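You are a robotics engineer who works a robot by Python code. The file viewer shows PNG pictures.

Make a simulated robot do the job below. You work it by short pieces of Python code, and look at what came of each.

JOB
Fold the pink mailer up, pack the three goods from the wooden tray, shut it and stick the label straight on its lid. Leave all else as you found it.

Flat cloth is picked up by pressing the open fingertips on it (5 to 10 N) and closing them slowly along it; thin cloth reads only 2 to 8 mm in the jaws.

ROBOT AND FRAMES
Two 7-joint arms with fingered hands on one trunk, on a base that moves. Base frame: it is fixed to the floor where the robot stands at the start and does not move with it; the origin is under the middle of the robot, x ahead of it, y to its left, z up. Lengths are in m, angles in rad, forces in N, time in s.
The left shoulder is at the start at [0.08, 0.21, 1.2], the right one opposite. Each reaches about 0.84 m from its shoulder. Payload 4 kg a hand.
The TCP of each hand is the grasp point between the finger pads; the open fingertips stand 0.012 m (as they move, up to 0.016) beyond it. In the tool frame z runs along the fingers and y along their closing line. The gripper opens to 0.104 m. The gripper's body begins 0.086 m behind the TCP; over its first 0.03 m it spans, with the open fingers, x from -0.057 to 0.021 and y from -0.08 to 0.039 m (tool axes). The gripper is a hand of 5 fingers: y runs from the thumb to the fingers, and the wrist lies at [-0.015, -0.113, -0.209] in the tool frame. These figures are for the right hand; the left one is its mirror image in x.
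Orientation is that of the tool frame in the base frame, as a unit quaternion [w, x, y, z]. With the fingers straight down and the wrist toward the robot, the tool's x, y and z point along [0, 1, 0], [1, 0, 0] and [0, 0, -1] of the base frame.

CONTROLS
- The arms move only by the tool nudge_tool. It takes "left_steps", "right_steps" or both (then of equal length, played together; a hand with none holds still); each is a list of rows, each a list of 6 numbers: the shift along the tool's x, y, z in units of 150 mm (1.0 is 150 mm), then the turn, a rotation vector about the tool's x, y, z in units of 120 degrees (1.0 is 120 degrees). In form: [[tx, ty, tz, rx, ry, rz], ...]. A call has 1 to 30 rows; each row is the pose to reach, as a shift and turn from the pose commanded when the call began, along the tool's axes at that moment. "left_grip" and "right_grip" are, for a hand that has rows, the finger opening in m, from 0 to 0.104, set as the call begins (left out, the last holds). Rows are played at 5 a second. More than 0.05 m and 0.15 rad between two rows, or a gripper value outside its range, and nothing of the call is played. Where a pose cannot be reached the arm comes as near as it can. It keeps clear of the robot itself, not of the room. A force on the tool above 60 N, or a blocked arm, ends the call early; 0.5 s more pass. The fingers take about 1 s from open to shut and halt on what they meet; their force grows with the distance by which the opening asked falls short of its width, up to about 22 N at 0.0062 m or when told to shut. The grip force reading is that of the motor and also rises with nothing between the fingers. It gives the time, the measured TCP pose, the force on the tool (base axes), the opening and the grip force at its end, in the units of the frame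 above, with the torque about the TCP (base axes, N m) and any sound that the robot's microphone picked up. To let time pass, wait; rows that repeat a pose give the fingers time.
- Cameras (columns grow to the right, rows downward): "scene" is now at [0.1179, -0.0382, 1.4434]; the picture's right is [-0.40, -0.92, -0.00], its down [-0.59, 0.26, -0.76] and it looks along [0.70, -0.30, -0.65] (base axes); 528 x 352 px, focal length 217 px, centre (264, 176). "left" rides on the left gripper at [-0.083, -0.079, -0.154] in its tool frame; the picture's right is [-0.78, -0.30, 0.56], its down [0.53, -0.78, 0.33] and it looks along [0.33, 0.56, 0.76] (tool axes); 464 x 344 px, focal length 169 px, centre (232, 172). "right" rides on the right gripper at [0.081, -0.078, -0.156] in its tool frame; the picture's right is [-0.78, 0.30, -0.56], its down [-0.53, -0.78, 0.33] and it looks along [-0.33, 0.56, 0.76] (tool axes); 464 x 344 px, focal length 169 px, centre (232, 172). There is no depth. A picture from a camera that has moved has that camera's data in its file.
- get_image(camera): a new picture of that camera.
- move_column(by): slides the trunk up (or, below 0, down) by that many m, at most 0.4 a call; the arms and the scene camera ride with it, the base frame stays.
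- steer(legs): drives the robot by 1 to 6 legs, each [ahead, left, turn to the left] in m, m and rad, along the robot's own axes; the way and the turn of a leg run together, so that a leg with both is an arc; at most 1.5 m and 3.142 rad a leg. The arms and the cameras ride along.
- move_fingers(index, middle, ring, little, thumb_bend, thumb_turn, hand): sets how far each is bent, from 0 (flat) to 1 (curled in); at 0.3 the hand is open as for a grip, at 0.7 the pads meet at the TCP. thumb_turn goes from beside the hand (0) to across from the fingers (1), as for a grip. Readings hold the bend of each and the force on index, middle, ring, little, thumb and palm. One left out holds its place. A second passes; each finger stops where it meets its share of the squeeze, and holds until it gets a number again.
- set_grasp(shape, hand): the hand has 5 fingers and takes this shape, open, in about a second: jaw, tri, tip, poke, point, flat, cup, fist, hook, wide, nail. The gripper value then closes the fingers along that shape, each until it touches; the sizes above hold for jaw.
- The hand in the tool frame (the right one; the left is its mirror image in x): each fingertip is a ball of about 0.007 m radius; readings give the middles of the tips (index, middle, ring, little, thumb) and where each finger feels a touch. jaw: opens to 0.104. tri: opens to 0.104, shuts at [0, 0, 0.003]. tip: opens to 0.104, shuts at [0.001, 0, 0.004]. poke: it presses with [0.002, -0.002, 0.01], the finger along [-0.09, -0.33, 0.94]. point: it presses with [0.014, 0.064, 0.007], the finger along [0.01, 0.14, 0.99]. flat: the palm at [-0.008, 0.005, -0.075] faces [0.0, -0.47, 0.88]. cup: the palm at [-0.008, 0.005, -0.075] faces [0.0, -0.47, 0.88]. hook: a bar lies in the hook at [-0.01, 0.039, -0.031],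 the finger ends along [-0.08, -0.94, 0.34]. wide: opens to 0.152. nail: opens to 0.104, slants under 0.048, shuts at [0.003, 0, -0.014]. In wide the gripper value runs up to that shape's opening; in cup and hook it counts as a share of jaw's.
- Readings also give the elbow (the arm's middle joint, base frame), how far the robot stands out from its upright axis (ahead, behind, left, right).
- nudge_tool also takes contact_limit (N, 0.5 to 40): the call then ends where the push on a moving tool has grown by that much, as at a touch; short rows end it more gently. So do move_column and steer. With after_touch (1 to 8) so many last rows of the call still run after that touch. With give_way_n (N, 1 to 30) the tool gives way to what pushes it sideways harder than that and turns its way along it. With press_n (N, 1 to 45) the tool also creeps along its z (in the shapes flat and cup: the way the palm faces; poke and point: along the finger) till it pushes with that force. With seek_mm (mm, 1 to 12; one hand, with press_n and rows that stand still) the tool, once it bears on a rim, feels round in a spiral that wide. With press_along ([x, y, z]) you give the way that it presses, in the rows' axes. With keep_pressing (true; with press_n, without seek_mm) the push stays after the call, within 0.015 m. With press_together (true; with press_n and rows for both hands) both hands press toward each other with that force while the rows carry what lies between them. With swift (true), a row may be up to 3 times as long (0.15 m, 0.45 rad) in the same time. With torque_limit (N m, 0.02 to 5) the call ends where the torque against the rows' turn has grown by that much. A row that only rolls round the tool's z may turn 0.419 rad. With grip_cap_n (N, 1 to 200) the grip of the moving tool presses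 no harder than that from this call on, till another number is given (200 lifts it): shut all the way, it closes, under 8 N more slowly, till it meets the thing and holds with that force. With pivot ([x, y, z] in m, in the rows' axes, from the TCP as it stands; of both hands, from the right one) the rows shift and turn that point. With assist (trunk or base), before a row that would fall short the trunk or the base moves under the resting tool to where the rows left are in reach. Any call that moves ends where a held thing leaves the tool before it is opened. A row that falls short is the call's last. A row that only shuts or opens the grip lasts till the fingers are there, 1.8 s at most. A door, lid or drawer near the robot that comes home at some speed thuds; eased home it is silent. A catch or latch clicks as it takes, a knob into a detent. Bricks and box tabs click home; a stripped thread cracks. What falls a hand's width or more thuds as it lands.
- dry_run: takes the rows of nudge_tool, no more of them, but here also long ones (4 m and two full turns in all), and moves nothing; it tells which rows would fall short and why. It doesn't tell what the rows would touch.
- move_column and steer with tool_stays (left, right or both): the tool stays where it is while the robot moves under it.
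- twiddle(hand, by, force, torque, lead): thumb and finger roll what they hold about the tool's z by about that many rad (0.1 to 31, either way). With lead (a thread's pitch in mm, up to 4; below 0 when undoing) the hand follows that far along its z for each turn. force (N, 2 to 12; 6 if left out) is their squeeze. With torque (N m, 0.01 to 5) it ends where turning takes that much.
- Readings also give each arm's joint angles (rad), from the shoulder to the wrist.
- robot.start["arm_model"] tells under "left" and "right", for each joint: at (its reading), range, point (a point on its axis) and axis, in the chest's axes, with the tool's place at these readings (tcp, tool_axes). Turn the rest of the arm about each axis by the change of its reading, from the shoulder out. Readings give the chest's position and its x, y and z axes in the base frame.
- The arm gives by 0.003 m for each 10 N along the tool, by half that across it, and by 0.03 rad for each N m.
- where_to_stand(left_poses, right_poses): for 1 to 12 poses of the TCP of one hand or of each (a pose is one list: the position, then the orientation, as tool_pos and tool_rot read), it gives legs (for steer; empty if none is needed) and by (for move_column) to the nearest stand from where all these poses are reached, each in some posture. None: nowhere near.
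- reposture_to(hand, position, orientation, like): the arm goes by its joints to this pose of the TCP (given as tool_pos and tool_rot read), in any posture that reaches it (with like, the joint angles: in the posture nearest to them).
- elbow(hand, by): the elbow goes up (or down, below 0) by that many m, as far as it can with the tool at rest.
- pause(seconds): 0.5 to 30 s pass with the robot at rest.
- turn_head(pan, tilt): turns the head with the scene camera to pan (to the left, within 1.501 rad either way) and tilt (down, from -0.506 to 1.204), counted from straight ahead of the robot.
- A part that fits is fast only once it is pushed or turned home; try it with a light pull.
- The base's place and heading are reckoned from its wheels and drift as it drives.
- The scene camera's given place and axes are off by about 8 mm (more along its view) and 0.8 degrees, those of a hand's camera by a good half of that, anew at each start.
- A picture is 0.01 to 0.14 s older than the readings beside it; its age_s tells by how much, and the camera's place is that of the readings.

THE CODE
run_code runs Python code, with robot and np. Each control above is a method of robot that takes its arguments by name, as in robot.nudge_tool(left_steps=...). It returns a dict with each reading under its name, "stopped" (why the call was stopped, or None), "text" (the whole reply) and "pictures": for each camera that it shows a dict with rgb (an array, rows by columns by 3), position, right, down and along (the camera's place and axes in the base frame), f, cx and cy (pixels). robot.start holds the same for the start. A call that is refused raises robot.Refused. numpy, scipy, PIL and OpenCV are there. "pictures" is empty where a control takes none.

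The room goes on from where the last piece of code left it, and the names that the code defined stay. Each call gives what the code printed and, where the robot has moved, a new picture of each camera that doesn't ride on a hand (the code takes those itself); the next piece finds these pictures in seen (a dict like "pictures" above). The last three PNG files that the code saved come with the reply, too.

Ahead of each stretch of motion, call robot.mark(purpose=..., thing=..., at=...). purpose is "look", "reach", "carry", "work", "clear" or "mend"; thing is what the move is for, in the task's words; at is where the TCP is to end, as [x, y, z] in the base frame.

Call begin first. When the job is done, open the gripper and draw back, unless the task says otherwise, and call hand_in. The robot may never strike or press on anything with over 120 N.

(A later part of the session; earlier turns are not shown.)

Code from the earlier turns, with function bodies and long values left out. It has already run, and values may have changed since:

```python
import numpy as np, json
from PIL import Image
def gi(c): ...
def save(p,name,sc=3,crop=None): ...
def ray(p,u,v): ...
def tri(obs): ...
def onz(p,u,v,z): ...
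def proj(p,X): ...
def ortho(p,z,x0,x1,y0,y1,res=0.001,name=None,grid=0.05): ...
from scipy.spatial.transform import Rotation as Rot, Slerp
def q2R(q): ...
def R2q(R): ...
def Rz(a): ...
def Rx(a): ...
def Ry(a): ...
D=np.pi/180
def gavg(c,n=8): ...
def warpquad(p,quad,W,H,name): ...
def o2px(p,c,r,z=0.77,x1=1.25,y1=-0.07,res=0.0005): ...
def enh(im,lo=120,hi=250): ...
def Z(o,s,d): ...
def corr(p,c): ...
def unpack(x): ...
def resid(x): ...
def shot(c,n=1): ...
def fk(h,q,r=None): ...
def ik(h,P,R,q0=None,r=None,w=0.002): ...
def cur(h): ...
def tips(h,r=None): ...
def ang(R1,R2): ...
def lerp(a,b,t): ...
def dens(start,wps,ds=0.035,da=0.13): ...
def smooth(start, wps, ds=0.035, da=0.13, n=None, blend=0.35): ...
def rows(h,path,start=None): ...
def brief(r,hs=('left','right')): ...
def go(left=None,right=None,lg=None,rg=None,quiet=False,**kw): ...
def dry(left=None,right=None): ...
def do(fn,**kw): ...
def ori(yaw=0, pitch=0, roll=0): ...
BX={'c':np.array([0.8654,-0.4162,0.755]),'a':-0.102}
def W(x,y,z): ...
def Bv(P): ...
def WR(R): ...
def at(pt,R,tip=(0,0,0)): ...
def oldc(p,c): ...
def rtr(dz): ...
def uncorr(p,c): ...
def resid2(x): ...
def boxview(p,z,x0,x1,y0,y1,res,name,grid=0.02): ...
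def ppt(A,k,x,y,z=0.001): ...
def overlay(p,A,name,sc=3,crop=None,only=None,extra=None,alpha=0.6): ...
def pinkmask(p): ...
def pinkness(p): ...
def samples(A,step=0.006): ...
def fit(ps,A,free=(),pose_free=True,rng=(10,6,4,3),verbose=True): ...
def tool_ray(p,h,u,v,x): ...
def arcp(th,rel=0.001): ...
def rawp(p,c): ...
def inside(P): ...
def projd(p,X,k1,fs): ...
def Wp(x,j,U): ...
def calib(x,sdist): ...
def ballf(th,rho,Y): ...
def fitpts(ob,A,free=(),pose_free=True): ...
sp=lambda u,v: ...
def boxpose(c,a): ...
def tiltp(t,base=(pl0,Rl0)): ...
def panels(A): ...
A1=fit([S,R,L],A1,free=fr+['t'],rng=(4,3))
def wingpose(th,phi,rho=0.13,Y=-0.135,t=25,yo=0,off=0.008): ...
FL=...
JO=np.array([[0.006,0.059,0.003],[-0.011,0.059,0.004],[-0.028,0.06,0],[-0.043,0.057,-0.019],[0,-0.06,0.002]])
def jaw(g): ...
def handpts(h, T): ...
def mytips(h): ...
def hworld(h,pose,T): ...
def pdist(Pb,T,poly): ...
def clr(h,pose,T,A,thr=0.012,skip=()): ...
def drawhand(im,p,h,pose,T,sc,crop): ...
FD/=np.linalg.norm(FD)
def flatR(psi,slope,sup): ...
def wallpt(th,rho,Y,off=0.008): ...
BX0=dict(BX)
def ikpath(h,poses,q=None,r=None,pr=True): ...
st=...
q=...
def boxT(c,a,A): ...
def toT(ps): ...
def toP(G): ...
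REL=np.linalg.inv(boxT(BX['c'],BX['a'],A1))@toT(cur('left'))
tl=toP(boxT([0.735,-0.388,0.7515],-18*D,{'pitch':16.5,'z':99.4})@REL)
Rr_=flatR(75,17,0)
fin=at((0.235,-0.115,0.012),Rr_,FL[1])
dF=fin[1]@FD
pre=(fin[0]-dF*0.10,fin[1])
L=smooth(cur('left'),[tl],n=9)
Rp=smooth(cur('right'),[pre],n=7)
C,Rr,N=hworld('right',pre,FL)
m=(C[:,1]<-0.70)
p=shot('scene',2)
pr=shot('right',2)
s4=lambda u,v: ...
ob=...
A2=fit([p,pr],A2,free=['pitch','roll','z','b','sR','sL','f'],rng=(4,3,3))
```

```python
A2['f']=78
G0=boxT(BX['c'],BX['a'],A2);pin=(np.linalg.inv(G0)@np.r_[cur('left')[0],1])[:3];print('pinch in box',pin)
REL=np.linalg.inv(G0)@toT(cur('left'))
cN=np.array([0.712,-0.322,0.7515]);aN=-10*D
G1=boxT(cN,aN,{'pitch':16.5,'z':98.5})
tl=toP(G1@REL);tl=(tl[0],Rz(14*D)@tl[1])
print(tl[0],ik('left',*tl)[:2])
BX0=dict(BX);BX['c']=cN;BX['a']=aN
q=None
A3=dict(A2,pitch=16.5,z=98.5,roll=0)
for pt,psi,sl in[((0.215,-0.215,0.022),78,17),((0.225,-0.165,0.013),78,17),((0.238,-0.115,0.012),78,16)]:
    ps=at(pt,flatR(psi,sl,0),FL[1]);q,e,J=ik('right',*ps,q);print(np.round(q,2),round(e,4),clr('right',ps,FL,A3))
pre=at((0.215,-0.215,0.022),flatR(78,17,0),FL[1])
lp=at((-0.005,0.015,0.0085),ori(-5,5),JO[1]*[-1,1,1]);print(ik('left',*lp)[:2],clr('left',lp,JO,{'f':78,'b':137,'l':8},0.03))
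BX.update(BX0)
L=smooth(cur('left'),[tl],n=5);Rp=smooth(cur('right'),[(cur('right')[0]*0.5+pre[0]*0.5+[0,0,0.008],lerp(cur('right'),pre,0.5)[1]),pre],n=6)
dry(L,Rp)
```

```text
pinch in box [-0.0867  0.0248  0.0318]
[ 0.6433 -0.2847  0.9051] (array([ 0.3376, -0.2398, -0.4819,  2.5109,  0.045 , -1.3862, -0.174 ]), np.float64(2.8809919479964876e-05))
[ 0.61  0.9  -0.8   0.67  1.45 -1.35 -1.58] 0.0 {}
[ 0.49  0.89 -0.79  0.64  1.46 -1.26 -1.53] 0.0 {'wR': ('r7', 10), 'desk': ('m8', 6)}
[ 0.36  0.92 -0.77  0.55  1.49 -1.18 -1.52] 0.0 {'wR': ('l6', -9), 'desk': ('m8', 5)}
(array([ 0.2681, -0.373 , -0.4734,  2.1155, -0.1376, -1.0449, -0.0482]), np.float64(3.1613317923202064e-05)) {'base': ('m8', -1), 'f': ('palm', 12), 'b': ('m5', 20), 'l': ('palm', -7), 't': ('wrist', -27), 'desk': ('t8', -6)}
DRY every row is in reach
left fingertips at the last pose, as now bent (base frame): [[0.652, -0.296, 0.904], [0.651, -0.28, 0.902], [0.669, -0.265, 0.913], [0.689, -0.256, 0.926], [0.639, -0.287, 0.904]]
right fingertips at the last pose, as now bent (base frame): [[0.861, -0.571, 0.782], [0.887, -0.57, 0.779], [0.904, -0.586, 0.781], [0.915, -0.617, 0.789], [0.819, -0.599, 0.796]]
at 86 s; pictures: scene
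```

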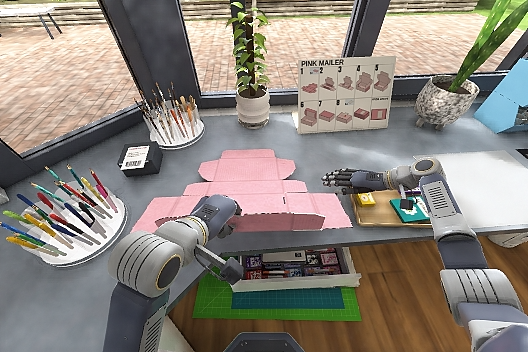

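```python
robot.mark(purpose='reach',thing='underside of the mailer lid',at=list(pre[0]))
r=go(left=L,right=Rp)
p=shot('scene',2);pr=shot('right',2)
BX['c']=cN.copy();BX['a']=aN
A3=fit([p,pr],A3,free=['pitch','roll','z','b','sR','sL'],rng=(8,5,3,3))
overlay(p,A3,'s.png',4,(130,110,430,330));overlay(pr,A3,'r.png',2)
print([np.round(ppt(A3,'wR',x,-.17)[2],3) for x in(.21,.24,.28)],ppt(A3,'t',.378,0))
for pit in(5,12,20,28):
  for X in(-0.005,-0.02,-0.035):
    lp=at((X,0.015,0.0085),ori(-5,pit),JO[1]*[-1,1,1]);print(pit,X,round(ik('left',*lp)[1],4),clr('left',lp,JO,{'f':78,'b':137,'l':8},0.02,skip=('base',)))
```

```text
t 87.5 stopped: None
  left pos [0.6425, -0.2841, 0.905] F [0.3, 0.0, -1.2] T [0.01, -0.01, -0.07] gap 0.0 ff [3.0, 11.1, 0.1, 0.1, 13.8, 0.0] q [0.36, -0.248, -0.499, 2.519, 0.047, -1.398, -0.188]
  right pos [0.8405, -0.6576, 0.7376] F [-0.9, 0.2, 0.0] T [-0.01, 0.01, 0.03] gap 0.0959 ff [0.0, 0.0, 0.0, 0.0, 0.0, 0.0] q [0.614, 0.892, -0.813, 0.684, 1.457, -1.339, -1.567]
  > left_touch: [[-0.0083, 0.0072, 0.0029], [0.0056, 0.0022, 0.0041], -, -, [-0.002, 0.0019, 0.0007]]
  > left joints allow a turn about the tool's z of: [4.712, 0.0]
  > right joints allow a turn about the tool's z of: [3.665, -0.524]
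fit [ 0.7147 -0.3153  0.7515] -7.29 {'pitch': 17.1, 'roll': -0.1, 'z': 99.0, 'b': 3.1, 'sR': 1.0, 'sL': 0.7} n [340, 163] med 0.27
[np.float64(0.046), np.float64(0.039), np.float64(0.029)] [0.3666 0.     0.0073]
5 -0.005 0.0 {'f': ('palm', 12), 'b': ('m5', 20), 'l': ('palm', -7), 't': ('wrist', -27), 'desk': ('t8', -6)}
5 -0.02 0.0 {'f': ('palm', 5), 'l': ('palm', 2), 't': ('wrist', -18), 'desk': ('t8', -6)}
5 -0.035 0.0 {'f': ('i0', -5), 'l': ('palm', 11), 't': ('wrist', -8), 'desk': ('t8', -6)}
12 -0.005 0.0 {'f': ('palm', 1), 'l': ('palm', 6), 't': ('wrist', -1), 'desk': ('t8', -21)}
12 -0.02 0.0 {'f': ('palm', -7), 'l': ('palm', 14), 't': ('wrist', 8), 'desk': ('t8', -21)}
12 -0.035 0.0 {'f': ('r0', -11), 't': ('wrist', 18), 'desk': ('t8', -21)}
20 -0.005 0.0001 {'f': ('palm', -10), 'l': ('m4', 15), 'desk': ('t8', -37)}
20 -0.02 0.0001 {'f': ('palm', -17), 'desk': ('t8', -37)}
20 -0.035 0.0001 {'f': ('i1', -10), 'desk': ('t8', -37)}
28 -0.005 0.0001 {'f': ('palm', -20), 'desk': ('t8', -52)}
28 -0.02 0.0001 {'f': ('l1', -10), 'desk': ('t8', -52)}
28 -0.035 0.0001 {'f': ('i2', -10), 'desk': ('t8', -52)}
at 88 s; pictures: scene, s.png, r.png
```

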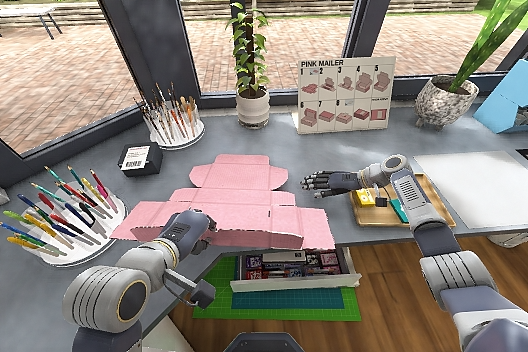

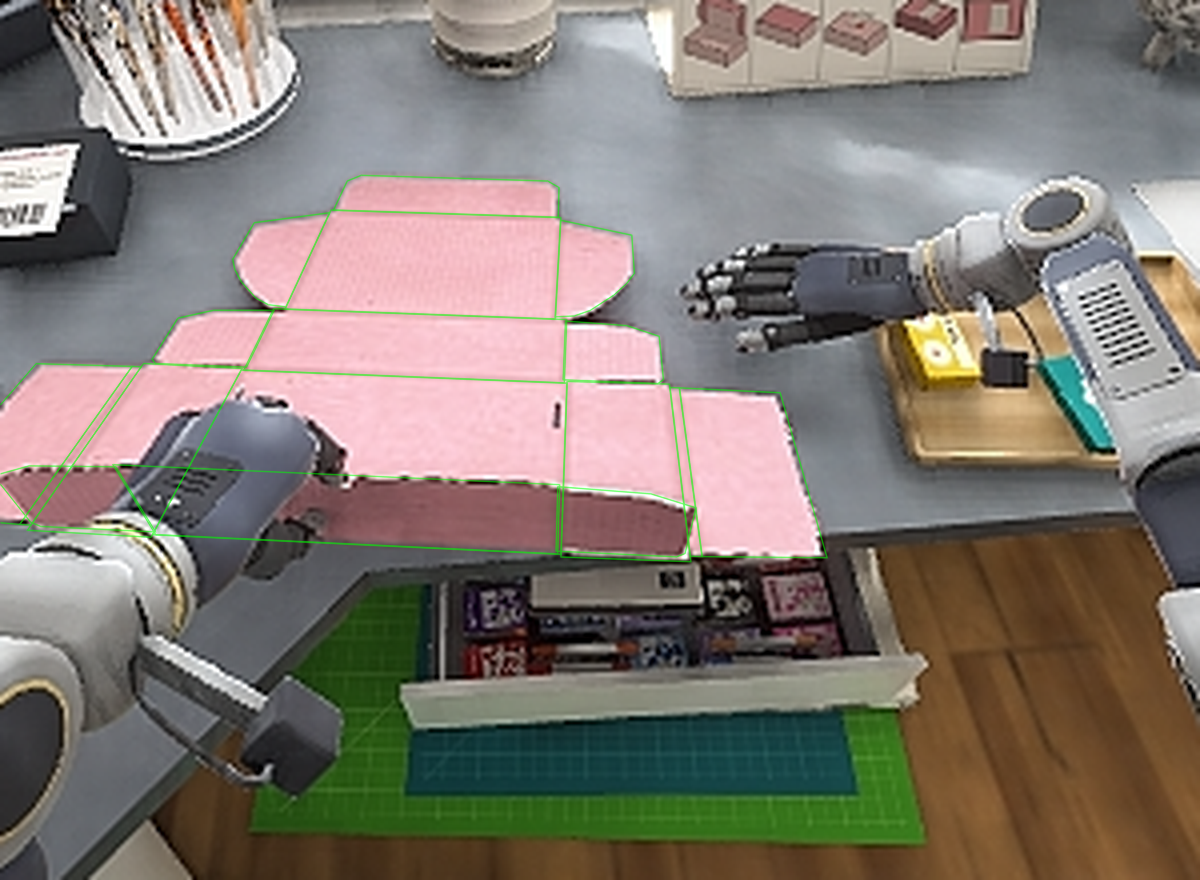

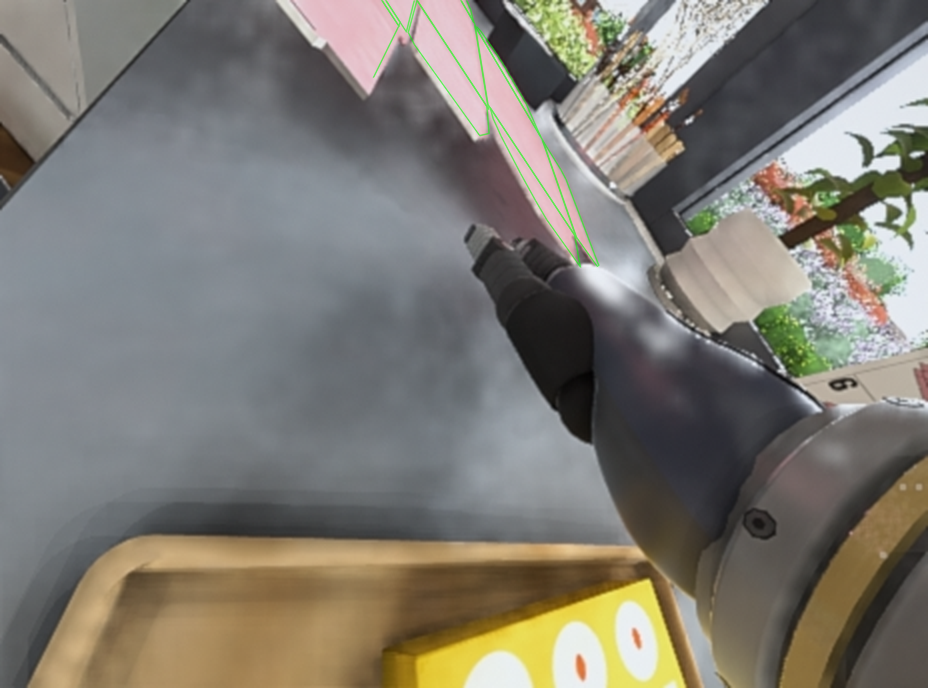

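```python
G0=boxT(BX['c'],BX['a'],A3);REL=np.linalg.inv(G0)@toT(cur('left'))
r1=at((0.225,-0.17,0.0135),flatR(76,17,0),FL[1]);r2=at((0.238,-0.118,0.0125),flatR(76,16,0),FL[1]);r3=at((0.238,-0.113,0.036),flatR(78,11,-10),FL[1])
for ps in(r1,r2,r3): print(np.round(ik('right',*ps)[0],2),round(ik('right',*ps)[1],4),clr('right',ps,FL,A3),clr('right',ps,FL,{'f':78,'b':16},0.02))
cN=BX['c']+[-0.003,-0.004,0]
l1=toP(boxT(cN,BX['a'],{'pitch':8,'z':52})@REL);l2=toP(boxT(cN,BX['a'],{'pitch':-4,'z':8})@REL)
Rp=smooth(cur('right'),[r1,r2],n=5)+smooth(r2,[r3],n=6)
L=[cur('left')]*4+smooth(cur('left'),[l1,l2],n=7)
d=dry(L,Rp)
```

```text
[ 0.43  0.93 -0.79  0.55  1.49 -1.24 -1.56] 0.0 {'wR': ('r8', 12), 'desk': ('m8', 7)} {'wR': ('i8', 12), 'desk': ('m8', 7)}
[ 0.3   0.96 -0.77  0.47  1.52 -1.16 -1.55] 0.0 {'wR': ('l6', -8), 'desk': ('m8', 6)} {'l': ('i8', 18), 'ebR': ('t8', 18), 'wR': ('i4', -5), 'desk': ('m8', 6)}
[ 0.32  0.93 -0.73  0.52  1.57 -1.14 -1.76] 0.0 {'l': ('m8', -7), 'wR': ('i4', -9)} {'l': ('m8', 2), 'wR': ('r5', -8)}
DRY every row is in reach
left fingertips at the last pose, as now bent (base frame): [[0.635, -0.299, 0.785], [0.636, -0.284, 0.783], [0.648, -0.268, 0.798], [0.663, -0.258, 0.817], [0.623, -0.29, 0.781]]
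right fingertips at the last pose, as now bent (base frame): [[0.91, -0.462, 0.791], [0.935, -0.458, 0.793], [0.953, -0.473, 0.798], [0.965, -0.503, 0.807], [0.868, -0.494, 0.796]]
at 88 s; pictures: scene
```

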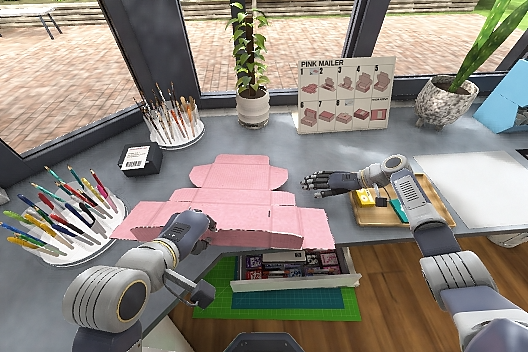

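```python
robot.mark(purpose='work',thing='mailer: hand under the lid, front end set down',at=list(r3[0]))
r=go(left=L,right=Rp)
p=shot('scene',2);pr=shot('right',2)
BX['c']=cN.copy()
A4=fit([p,pr],dict(A3,pitch=-4,z=8,b=3),free=['pitch','roll','z','b','wR'],rng=(8,5,3,3))
overlay(p,A4,'s.png',4,(130,110,430,330));overlay(pr,A4,'r.png',2)
```

```text
t 90.2 stopped: None
  left pos [0.6257, -0.2897, 0.7823] F [0.7, 0.5, 3.0] T [0.02, -0.03, 0.01] gap 0.0007 ff [5.6, 10.1, 0.0, 0.0, 14.7, 0.1] q [-0.187, -0.808, -0.075, 2.065, 0.539, 0.033, -0.672]
  right pos [0.9039, -0.5482, 0.7424] F [0.7, -1.2, 0.6] T [-0.01, 0.02, -0.01] gap 0.0959 ff [0.1, 0.0, 0.0, 0.0, 0.0, 0.1] q [0.344, 0.915, -0.747, 0.569, 1.552, -1.134, -1.721]
  > left_touch: [[-0.0087, 0.0094, 0.0034], [0.0061, 0.0016, 0.0027], -, -, [-0.0024, 0.0027, 0.0005]]
  > left joints allow a turn about the tool's z of: [1.222, -0.349]
  > right joints allow a turn about the tool's z of: [3.491, -0.349]
fit [ 0.7201 -0.2993  0.7515] -8.31 {'pitch': 3.4, 'roll': -2.0, 'z': 20.3, 'b': 4.6, 'wR': 4.5} n [96, 69] med 0.77
at 90 s; pictures: scene, s.png, r.png
```

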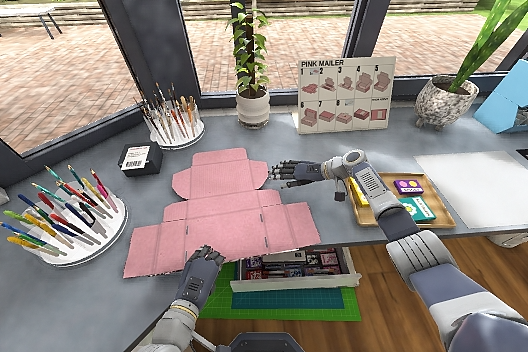

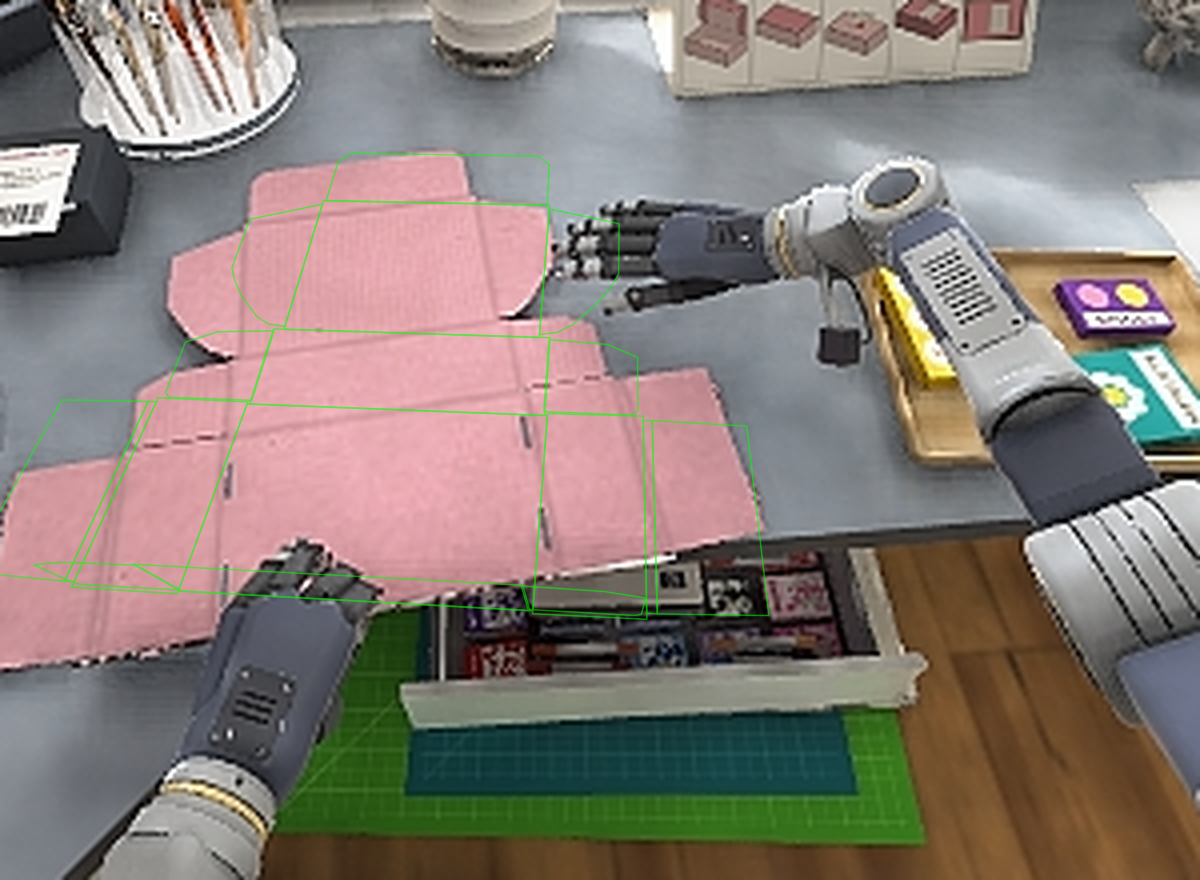

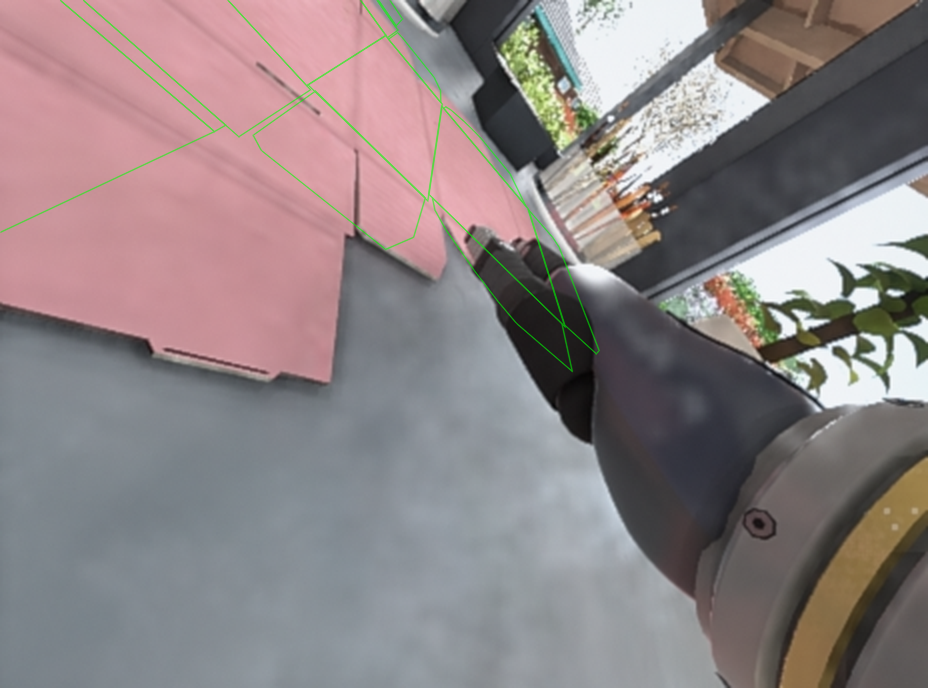

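```python
p=shot('scene',4);pr=shot('right',3);pl=shot('left',3)
ob=[(p,'iR',(-.0745,-.281),s4(762,535)),(p,'iR',(.0745,-.281),s4(707,369)),(p,'wR',(.284,-.18),s4(547,208)),(p,'wL',(.284,.18),s4(172,259)),(p,'ebR',(.0825,-.194),s4(607,376)),(p,'ebL',(.0825,.194),s4(133,447)),(p,'l',(.311,-.11),s4(470,197)),(p,'l',(.311,.11),s4(247,219)),(pr,'iR',(.0745,-.281),np.array([331,383])/2),(pr,'ebR',(.0825,-.194),np.array([354,234])/2)]
A4=fitpts(ob,dict(A3,pitch=0,z=3,b=2,wR=0,sR=0,sL=0,l=0,t=0),free=['pitch','roll','z'])
A4=fit([p,pr,pl],A4,free=['pitch','roll','z','b','wR','sR'],rng=(4,3,3))
im=overlay(p,A4,None,4,(90,110,400,330));Image.fromarray(im).save('s.png');overlay(pl,A4,'l.png',2);save(p,'z.png',10,(230,140,330,210))
print([np.round(ppt(A4,'wR',x,-.18),3) for x in(.223,.284)],ppt(A4,'t',.378,0),Bv(tips('right')),W(*ppt(A4,'iL',0,.285)))
```

```text
fitpts [ 0.7256 -0.297   0.7515] 5.15 {'pitch': -1.0, 'roll': -1.2, 'z': -3.5} [-0.8  0.2 -1.2  0.2 -0.6 -0.6  0.5 -0.7 -1.6  0.3  0.4  0.6  0.3 -0.4
  0.6  1.5 -0.4  1.3  1.  -1.5]
fit [ 0.7233 -0.3004  0.7515] 5.86 {'pitch': -3.4, 'roll': 0.1, 'z': 1.1, 'b': -4.0, 'wR': -3.1, 'sR': 1.9} n [328, 125, 202] med 0.52
[array([ 0.223, -0.18 ,  0.001]), array([ 0.284, -0.18 ,  0.001])] [0.3778 0.     0.0037] [[ 0.1687 -0.1789  0.0393]
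 [ 0.1941 -0.178   0.0409]
 [ 0.2106 -0.1947  0.0466]
 [ 0.2194 -0.2259  0.0559]
 [ 0.1252 -0.2068  0.0444]] [ 0.6941 -0.0169  0.7541]
at 90 s; pictures: s.png, l.png, z.png
```

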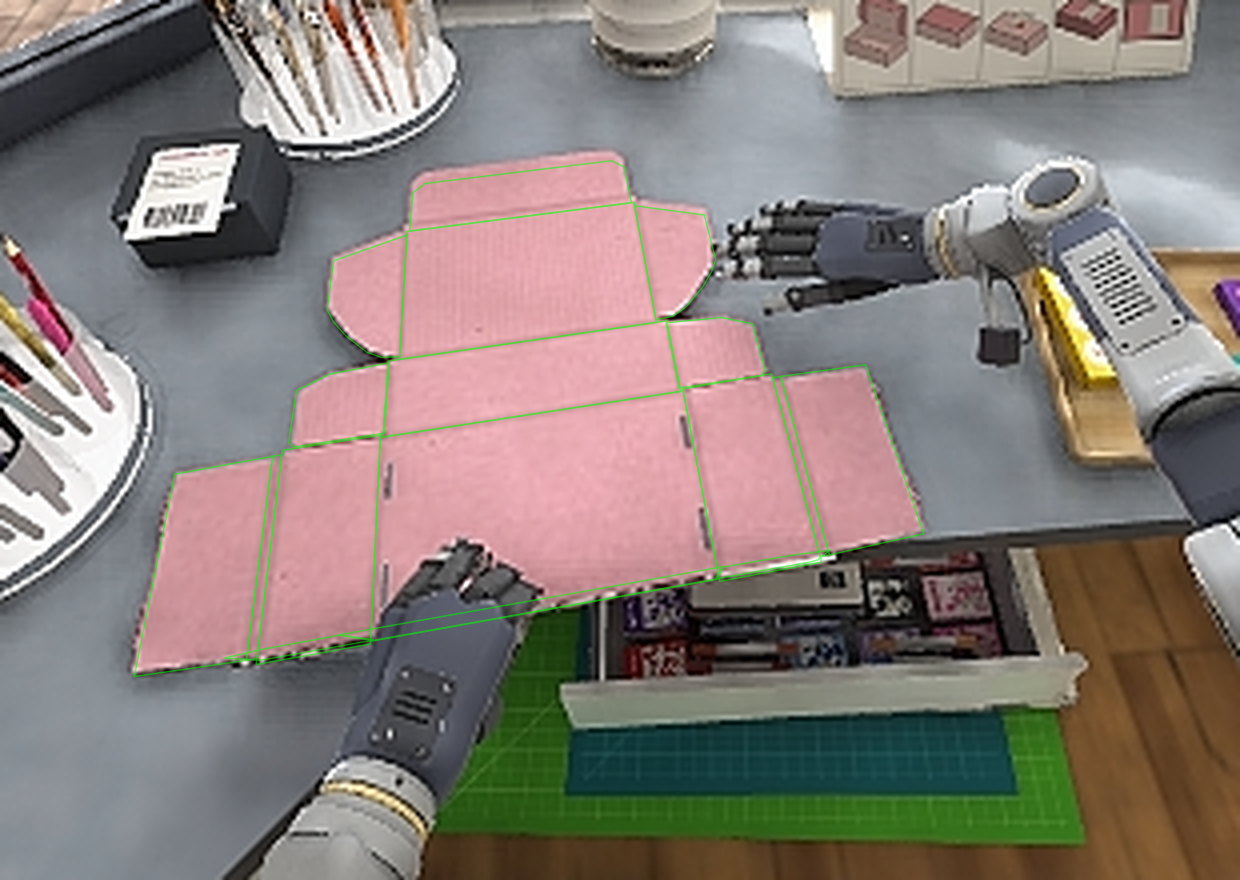

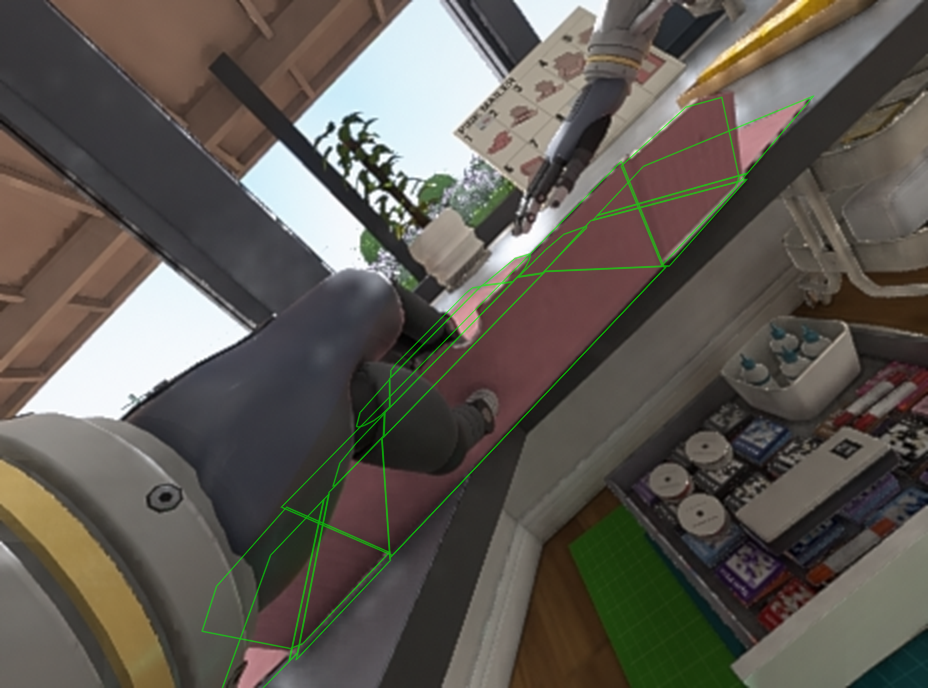

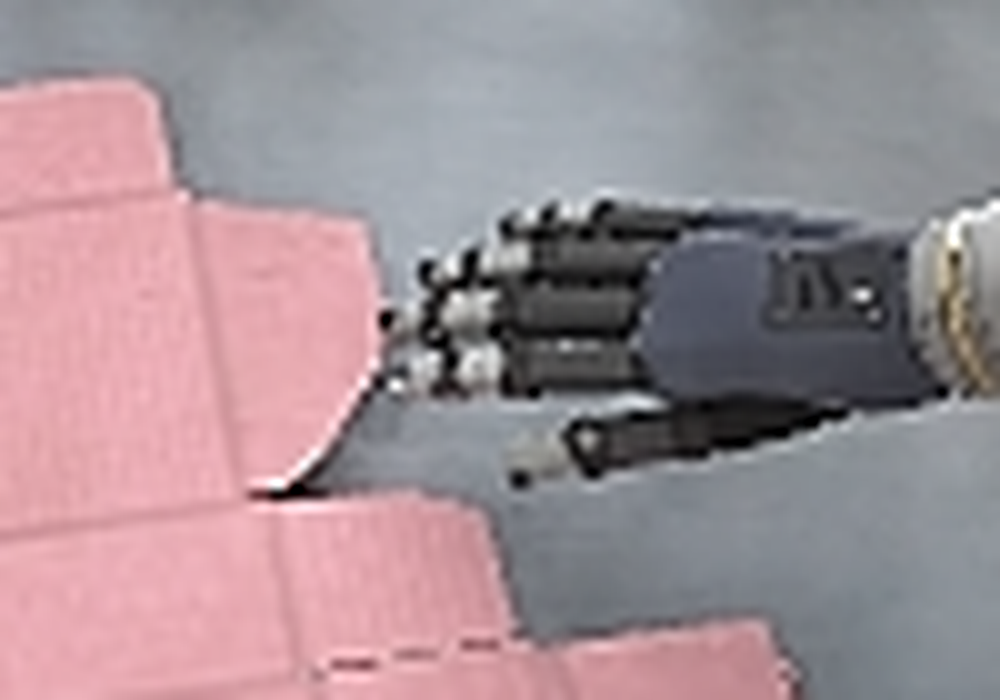

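```python
A4=dict(A4,b=0,wR=0,sR=0,sL=0,pitch=-0.5,z=1.5)
def hp(R):
    y=R[:,1];return round(np.degrees(np.arctan2(y[1],y[0])),1),round(np.degrees(np.arcsin(y[2])),1)
print(hp(cur('left')[1]),Bv(cur('left')[0]))
tl=(np.array([0.640,-0.292,0.908]),ori(-36,14))
print(ik('left',*tl)[:2])
pre=at((0.232,-0.228,0.022),flatR(57,17,0),FL[1]);print(ik('right',*pre)[:2])
BX0=dict(BX)
for yaw in(6,0,-4):
  for pit in(3,6,10,14,18):
    a=yaw*D;z=0.378*np.sin(pit*D)-0.006;c=np.array([0.626+0.014*pit/18,-0.291,0.7515])-Rz(a)@Ry(pit*D)@np.array([-0.0867,0.0248,0.0318]);c[2]=0.7515
    BX['c']=c;BX['a']=a;print(yaw,pit,clr('right',pre,FL,dict(f=78,pitch=pit,z=z*1000,b=2),0.015))
BX.update(BX0)
L=[cur('left')]+smooth(cur('left'),[tl],n=8);Rp=smooth(cur('right'),[pre],n=4)
d=dry(L,Rp)
```

```text
(np.float64(-22.6), np.float64(36.5)) [-0.096   0.0207  0.0308]
(array([-0.07  , -0.0814,  0.0892,  2.4557,  0.4371, -1.568 , -0.3794]), np.float64(0.00010424603738381895))
(array([ 0.2435,  1.0918, -0.7285,  0.2115,  1.5684, -1.1408, -1.6182]), np.float64(4.822387248686535e-05))
6 3 {}
6 6 {}
6 10 {}
6 14 {}
6 18 {}
0 3 {'wR': ('m8', 9)}
0 6 {'wR': ('m8', 4)}
0 10 {'wR': ('m8', 0)}
0 14 {'wR': ('m8', 1)}
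0 18 {'wR': ('m8', 5)}
-4 3 {'wR': ('m8', 7)}
-4 6 {'wR': ('m8', 2)}
-4 10 {'wR': ('i8', -6)}
-4 14 {'wR': ('m7', -7)}
-4 18 {'wR': ('m7', -5)}
DRY every row is in reach
left fingertips at the last pose, as now bent (base frame): [[0.648, -0.304, 0.906], [0.65, -0.288, 0.906], [0.672, -0.278, 0.916], [0.695, -0.276, 0.928], [0.637, -0.293, 0.909]]
right fingertips at the last pose, as now bent (base frame): [[0.952, -0.502, 0.781], [0.978, -0.503, 0.778], [0.993, -0.521, 0.78], [1.002, -0.553, 0.787], [0.908, -0.527, 0.795]]
at 90 s; pictures: scene
```

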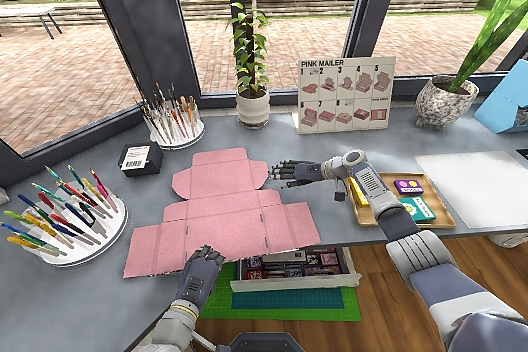

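```python
def nrel(R,a,pit,f=78):
    n=Rz(a)@Ry(pit*D)@np.array([np.sin(f*D),0,np.cos(f*D)]);v=R.T@n;return np.round([np.degrees(np.arctan2(v[0],v[1])),np.degrees(np.arcsin(v[2]))],1)
print('now',nrel(cur('left')[1],BX['a'],-0.5))
tl=(np.array([0.618,-0.305,0.905]),ori(-36,17))
print(ik('left',*tl)[:2],nrel(tl[1],5*D,18))
def setbox(pinw,a,pit):
    c=np.array(pinw)-Rz(a)@Ry(pit*D)@np.array([-0.0867,0.0248,0.0318]);z=c[2]-0.7515;c[2]=0.7515;BX['c']=c;BX['a']=a
    return dict(f=78,pitch=pit,z=z*1000,b=2)
BX0=dict(BX)
Ax=setbox(tl[0],5*D,17.5);print(BX,Ax)
pre=at((0.218,-0.228,0.022),flatR(55,17,0),FL[1]);print(ik('right',*pre)[:2])
ins=at((0.235,-0.12,0.0125),flatR(57,16,0),FL[1]);print(ik('right',*ins)[:2],clr('right',ins,FL,Ax))
for yaw in(8,4,0):
  for pit in(3,6,10,14,18):
    s=pit/18;Ax=setbox(cur('left')[0]*(1-s)+tl[0]*s,yaw*D,pit);print(yaw,pit,clr('right',pre,FL,Ax,0.015))
BX.update(BX0)
L=[cur('left')]+smooth(cur('left'),[tl],n=8);Rp=smooth(cur('right'),[pre],n=4)
d=dry(L,Rp)
```

```text
now [27.7 22.4]
(array([-0.1418, -0.2702,  0.0764,  2.5224,  0.4053, -1.3795, -0.3638]), np.float64(0.00010507222935964117)) [43.5 18.6]
{'c': array([ 0.693 , -0.3233,  0.7515]), 'a': 0.08726646259971647} {'f': 78, 'pitch': 17.5, 'z': np.float64(97.10060814918597), 'b': 2}
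(array([ 0.5253,  0.8637, -0.8068,  0.7253,  1.417 , -1.1646, -1.3824]), np.float64(2.539605817727689e-05))
(array([ 0.3266,  0.8332, -0.8216,  0.734 ,  1.4037, -1.0132, -1.2764]), np.float64(3.11579491000822e-05)) {'l': ('m8', 11), 'ebR': ('t3', -11), 'iR': ('cam', 10), 'wR': ('l7', -8), 'desk': ('m8', 6)}
8 3 {}
8 6 {}
8 10 {}
8 14 {}
8 18 {}
4 3 {}
4 6 {}
4 10 {}
4 14 {}
4 18 {}
0 3 {}
0 6 {}
0 10 {}
0 14 {}
0 18 {'wR': ('m8', 14)}
DRY left hand would fall short: row 9 (row 9: the arm would meet the robot's body; short by 0.004 m and 0.017 rad; the last pose is in reach with the trunk moved by 0.05 m; with assist the robot looks for a place from which the rows are in reach)
left fingertips at the last pose, as now bent (base frame): [[0.626, -0.317, 0.904], [0.628, -0.301, 0.903], [0.65, -0.291, 0.914], [0.672, -0.288, 0.927], [0.615, -0.305, 0.906]]
right fingertips at the last pose, as now bent (base frame): [[0.905, -0.529, 0.781], [0.931, -0.531, 0.778], [0.945, -0.549, 0.78], [0.952, -0.582, 0.787], [0.86, -0.552, 0.795]]
at 90 s; pictures: scene
```

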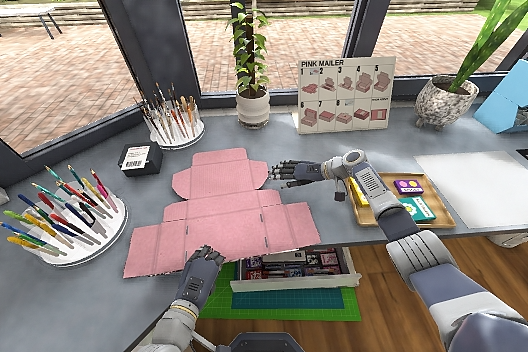

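```python
tl=(np.array([0.625,-0.308,0.905]),ori(-34,18))
BX0=dict(BX)
Ax=setbox(tl[0],3*D,17.5)
pre=at((0.222,-0.232,0.022),flatR(64,17,0),FL[1]);print(ik('right',*pre)[:2])
ins=at((0.24,-0.12,0.0125),flatR(67,16,0),FL[1]);print(ik('right',*ins)[:2],clr('right',ins,FL,Ax))
BX.update(BX0)
L=[cur('left')]+smooth(cur('left'),[tl],n=8);Rp=smooth(cur('right'),[pre],n=4)
d=dry(L,Rp)
if 'every row' in d['text']:
    robot.mark(purpose='mend',thing='mailer lid that slid off the fingers',at=list(tl[0]))
    r=go(left=L,right=Rp)
    p=shot('scene',2);pr=shot('right',2)
    A5=setbox(cur('left')[0],3*D,17.5)
    A5=fit([p,pr],A5,free=['pitch','roll','z','b'],rng=(10,6,4,3,3))
    overlay(p,A5,'s.png',4,(130,110,430,330));overlay(pr,A5,'r.png',2)
```

```text
(array([ 0.4145,  1.0269, -0.7635,  0.3696,  1.5337, -1.2713, -1.6569]), np.float64(1.6672105955346855e-05))
(array([ 0.1986,  1.0135, -0.7501,  0.3375,  1.5603, -1.145 , -1.6027]), np.float64(2.3089064820687943e-05)) {'l': ('m8', 9), 'ebR': ('t5', 9), 'wR': ('m3', -10), 'desk': ('m8', 6)}
DRY every row is in reach
left fingertips at the last pose, as now bent (base frame): [[0.633, -0.32, 0.904], [0.635, -0.304, 0.903], [0.656, -0.293, 0.914], [0.678, -0.289, 0.927], [0.622, -0.309, 0.906]]
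right fingertips at the last pose, as now bent (base frame): [[0.908, -0.549, 0.781], [0.934, -0.548, 0.778], [0.95, -0.565, 0.78], [0.961, -0.596, 0.787], [0.866, -0.578, 0.795]]
t 92.5 stopped: None
  left pos [0.6264, -0.3059, 0.905] F [-0.5, 0.2, -0.4] T [0.01, -0.01, 0.04] gap 0.001 ff [6.7, 7.0, 0.1, 0.0, 13.9, 0.0] q [0.033, -0.269, -0.089, 2.522, 0.368, -1.372, -0.374]
  right pos [0.8852, -0.6362, 0.7346] F [0.2, 0.2, 0.9] T [0.06, 0.0, 0.01] gap 0.0959 ff [0.0, 0.0, 0.0, 0.0, 0.0, 0.1] q [0.421, 1.014, -0.738, 0.4, 1.504, -1.279, -1.642]
  > left_touch: [[-0.0083, 0.0091, 0.003], [0.0045, 0.0011, 0.0035], -, -, [-0.002, 0.0022, 0.0004]]
  > left joints allow a turn about the tool's z of: [4.712, 0.0]
  > right joints allow a turn about the tool's z of: [3.142, -0.175]
fit [ 0.7048 -0.3315  0.7515] -2.38 {'pitch': 14.9, 'roll': 1.8, 'z': 101.3, 'b': 0.5} n [339, 123] med 0.41
at 93 s; pictures: scene, s.png, r.png
```

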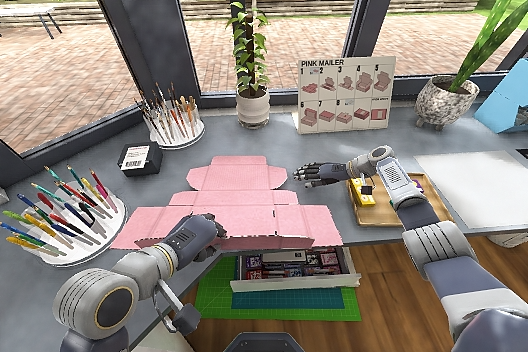

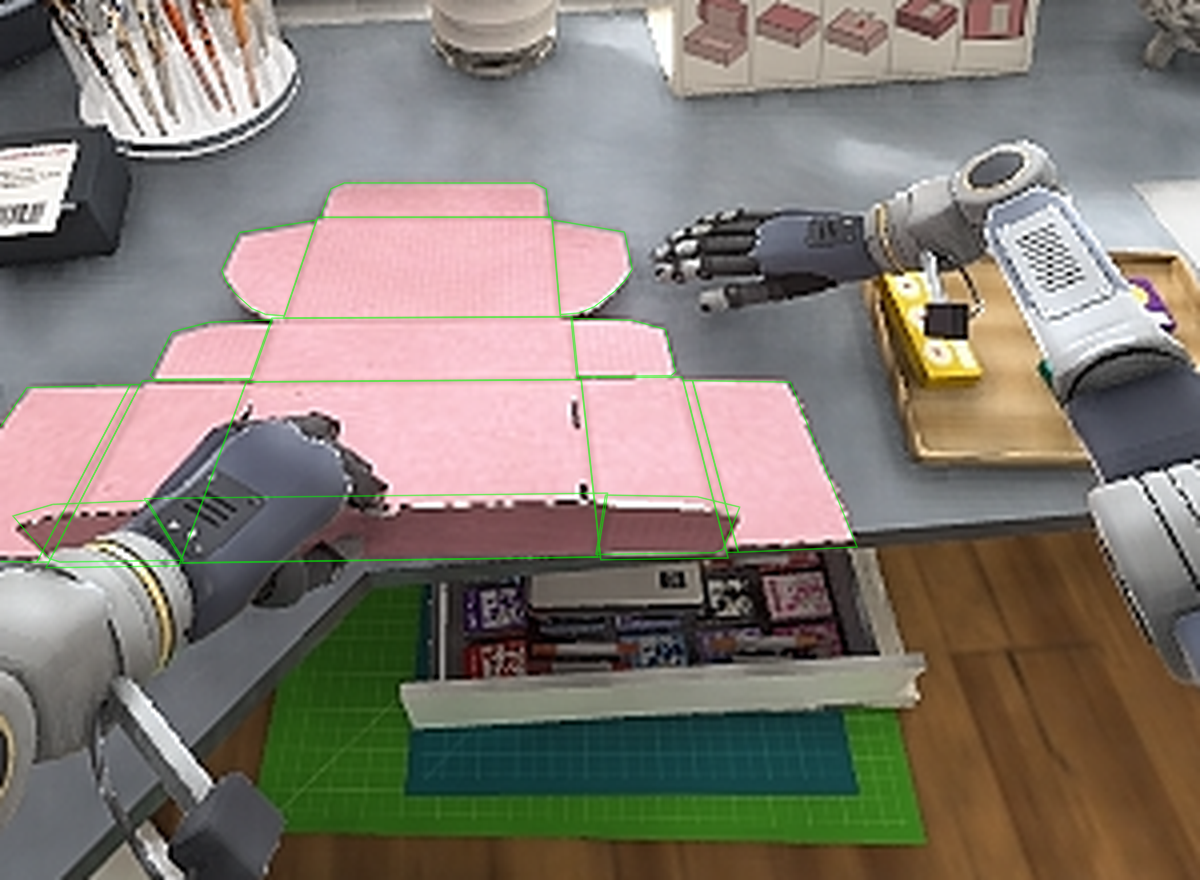

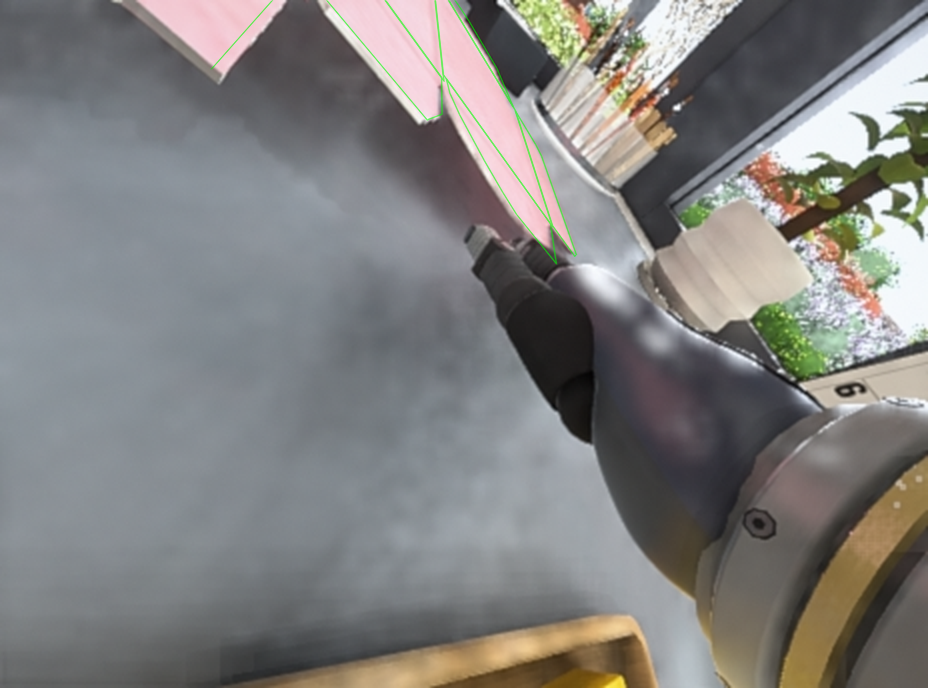

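```python
r1=at((0.228,-0.17,0.0135),flatR(70,17,0),FL[1]);r2=at((0.24,-0.112,0.0125),flatR(71,16,0),FL[1])
BX0=dict(BX)
Ax=setbox(cur('left')[0]+[0,-0.004,-0.03],-9*D,8)
r3=at((0.24,-0.105,0.042),flatR(76,6,-10),FL[1]);print(clr('right',r3,FL,Ax))
BX.update(BX0)
for ps in(r1,r2,r3): print(np.round(ik('right',*ps)[0],2),round(ik('right',*ps)[1],4),clr('right',ps,FL,A5))
Rp=smooth(cur('right'),[r1,r2],n=6)+smooth(r2,[r3],n=5)
tl=(cur('left')[0]+[0,-0.004,-0.03],ori(-40,25))
L=[cur('left')]*6+smooth(cur('left'),[tl],n=5)
d=dry(L,Rp)
if 'every row' in d['text']:
    robot.mark(purpose='reach',thing='underside of the mailer lid',at=list(r3[0]))
    r=go(left=L,right=Rp)
    p=shot('scene',2);pr=shot('right',2)
    A5=setbox(cur('left')[0],-9*D,8)
    A5=fit([p,pr],A5,free=['pitch','roll','z','b'],rng=(12,8,4,3,3))
    overlay(p,A5,'s.png',4,(130,110,430,330));overlay(pr,A5,'r.png',2);print(Bv(tips('right')))
```

```text
{'l': ('r8', -1), 'iR': ('cam', 11), 'wR': ('m2', -10)}
[ 0.41  0.94 -0.76  0.53  1.47 -1.23 -1.56] 0.0 {'wR': ('r8', 9), 'desk': ('m8', 7)}
[ 0.27  0.96 -0.75  0.46  1.5  -1.16 -1.55] 0.0 {'wR': ('m2', -9), 'desk': ('m8', 6)}
[ 0.44  0.82 -0.68  0.65  1.56 -1.16 -1.77] 0.0 {'ebR': ('t6', 11), 'wR': ('m8', -5)}
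DRY every row is in reach
left fingertips at the last pose, as now bent (base frame): [[0.633, -0.325, 0.876], [0.636, -0.308, 0.874], [0.657, -0.3, 0.886], [0.677, -0.297, 0.902], [0.623, -0.313, 0.875]]
right fingertips at the last pose, as now bent (base frame): [[0.897, -0.49, 0.798], [0.922, -0.488, 0.801], [0.939, -0.504, 0.805], [0.949, -0.536, 0.812], [0.854, -0.52, 0.799]]
t 95.7 stopped: None
  left pos [0.626, -0.3121, 0.8759] F [0.3, 0.6, 0.5] T [-0.05, 0.0, 0.09] gap 0.0022 ff [9.6, 3.9, 0.1, 0.0, 13.4, 0.0] q [0.061, -0.478, 0.033, 2.409, 0.726, -1.087, -0.761]
  right pos [0.8871, -0.5725, 0.7402] F [0.6, 0.3, -0.2] T [0.0, 0.03, 0.02] gap 0.0959 ff [0.0, 0.0, 0.5, 0.1, 0.0, 0.0] q [0.461, 0.81, -0.702, 0.689, 1.557, -1.148, -1.742]
  > left_touch: [[-0.0085, 0.0123, 0.0043], [0.0068, -0.0028, 0.0008], -, -, [-0.0023, 0.0022, -0.0001]]
  > right_touch: [-, -, [-0.0328, 0.0939, -0.0359], -, -]
  > left joints allow a turn about the tool's z of: [1.222, -0.524]
  > right joints allow a turn about the tool's z of: [3.84, -0.524]
fit [ 0.7068 -0.3598  0.7515] -11.25 {'pitch': -17.4, 'roll': 4.9, 'z': 67.2, 'b': -27.5} n [114, 88] med 0.72
[[ 0.2113 -0.091   0.0443]
 [ 0.2358 -0.0844  0.0469]
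 [ 0.2544 -0.0968  0.0514]
 [ 0.2713 -0.1262  0.0589]
 [ 0.1755 -0.1286  0.0456]]
at 96 s; pictures: scene, s.png, r.png
```

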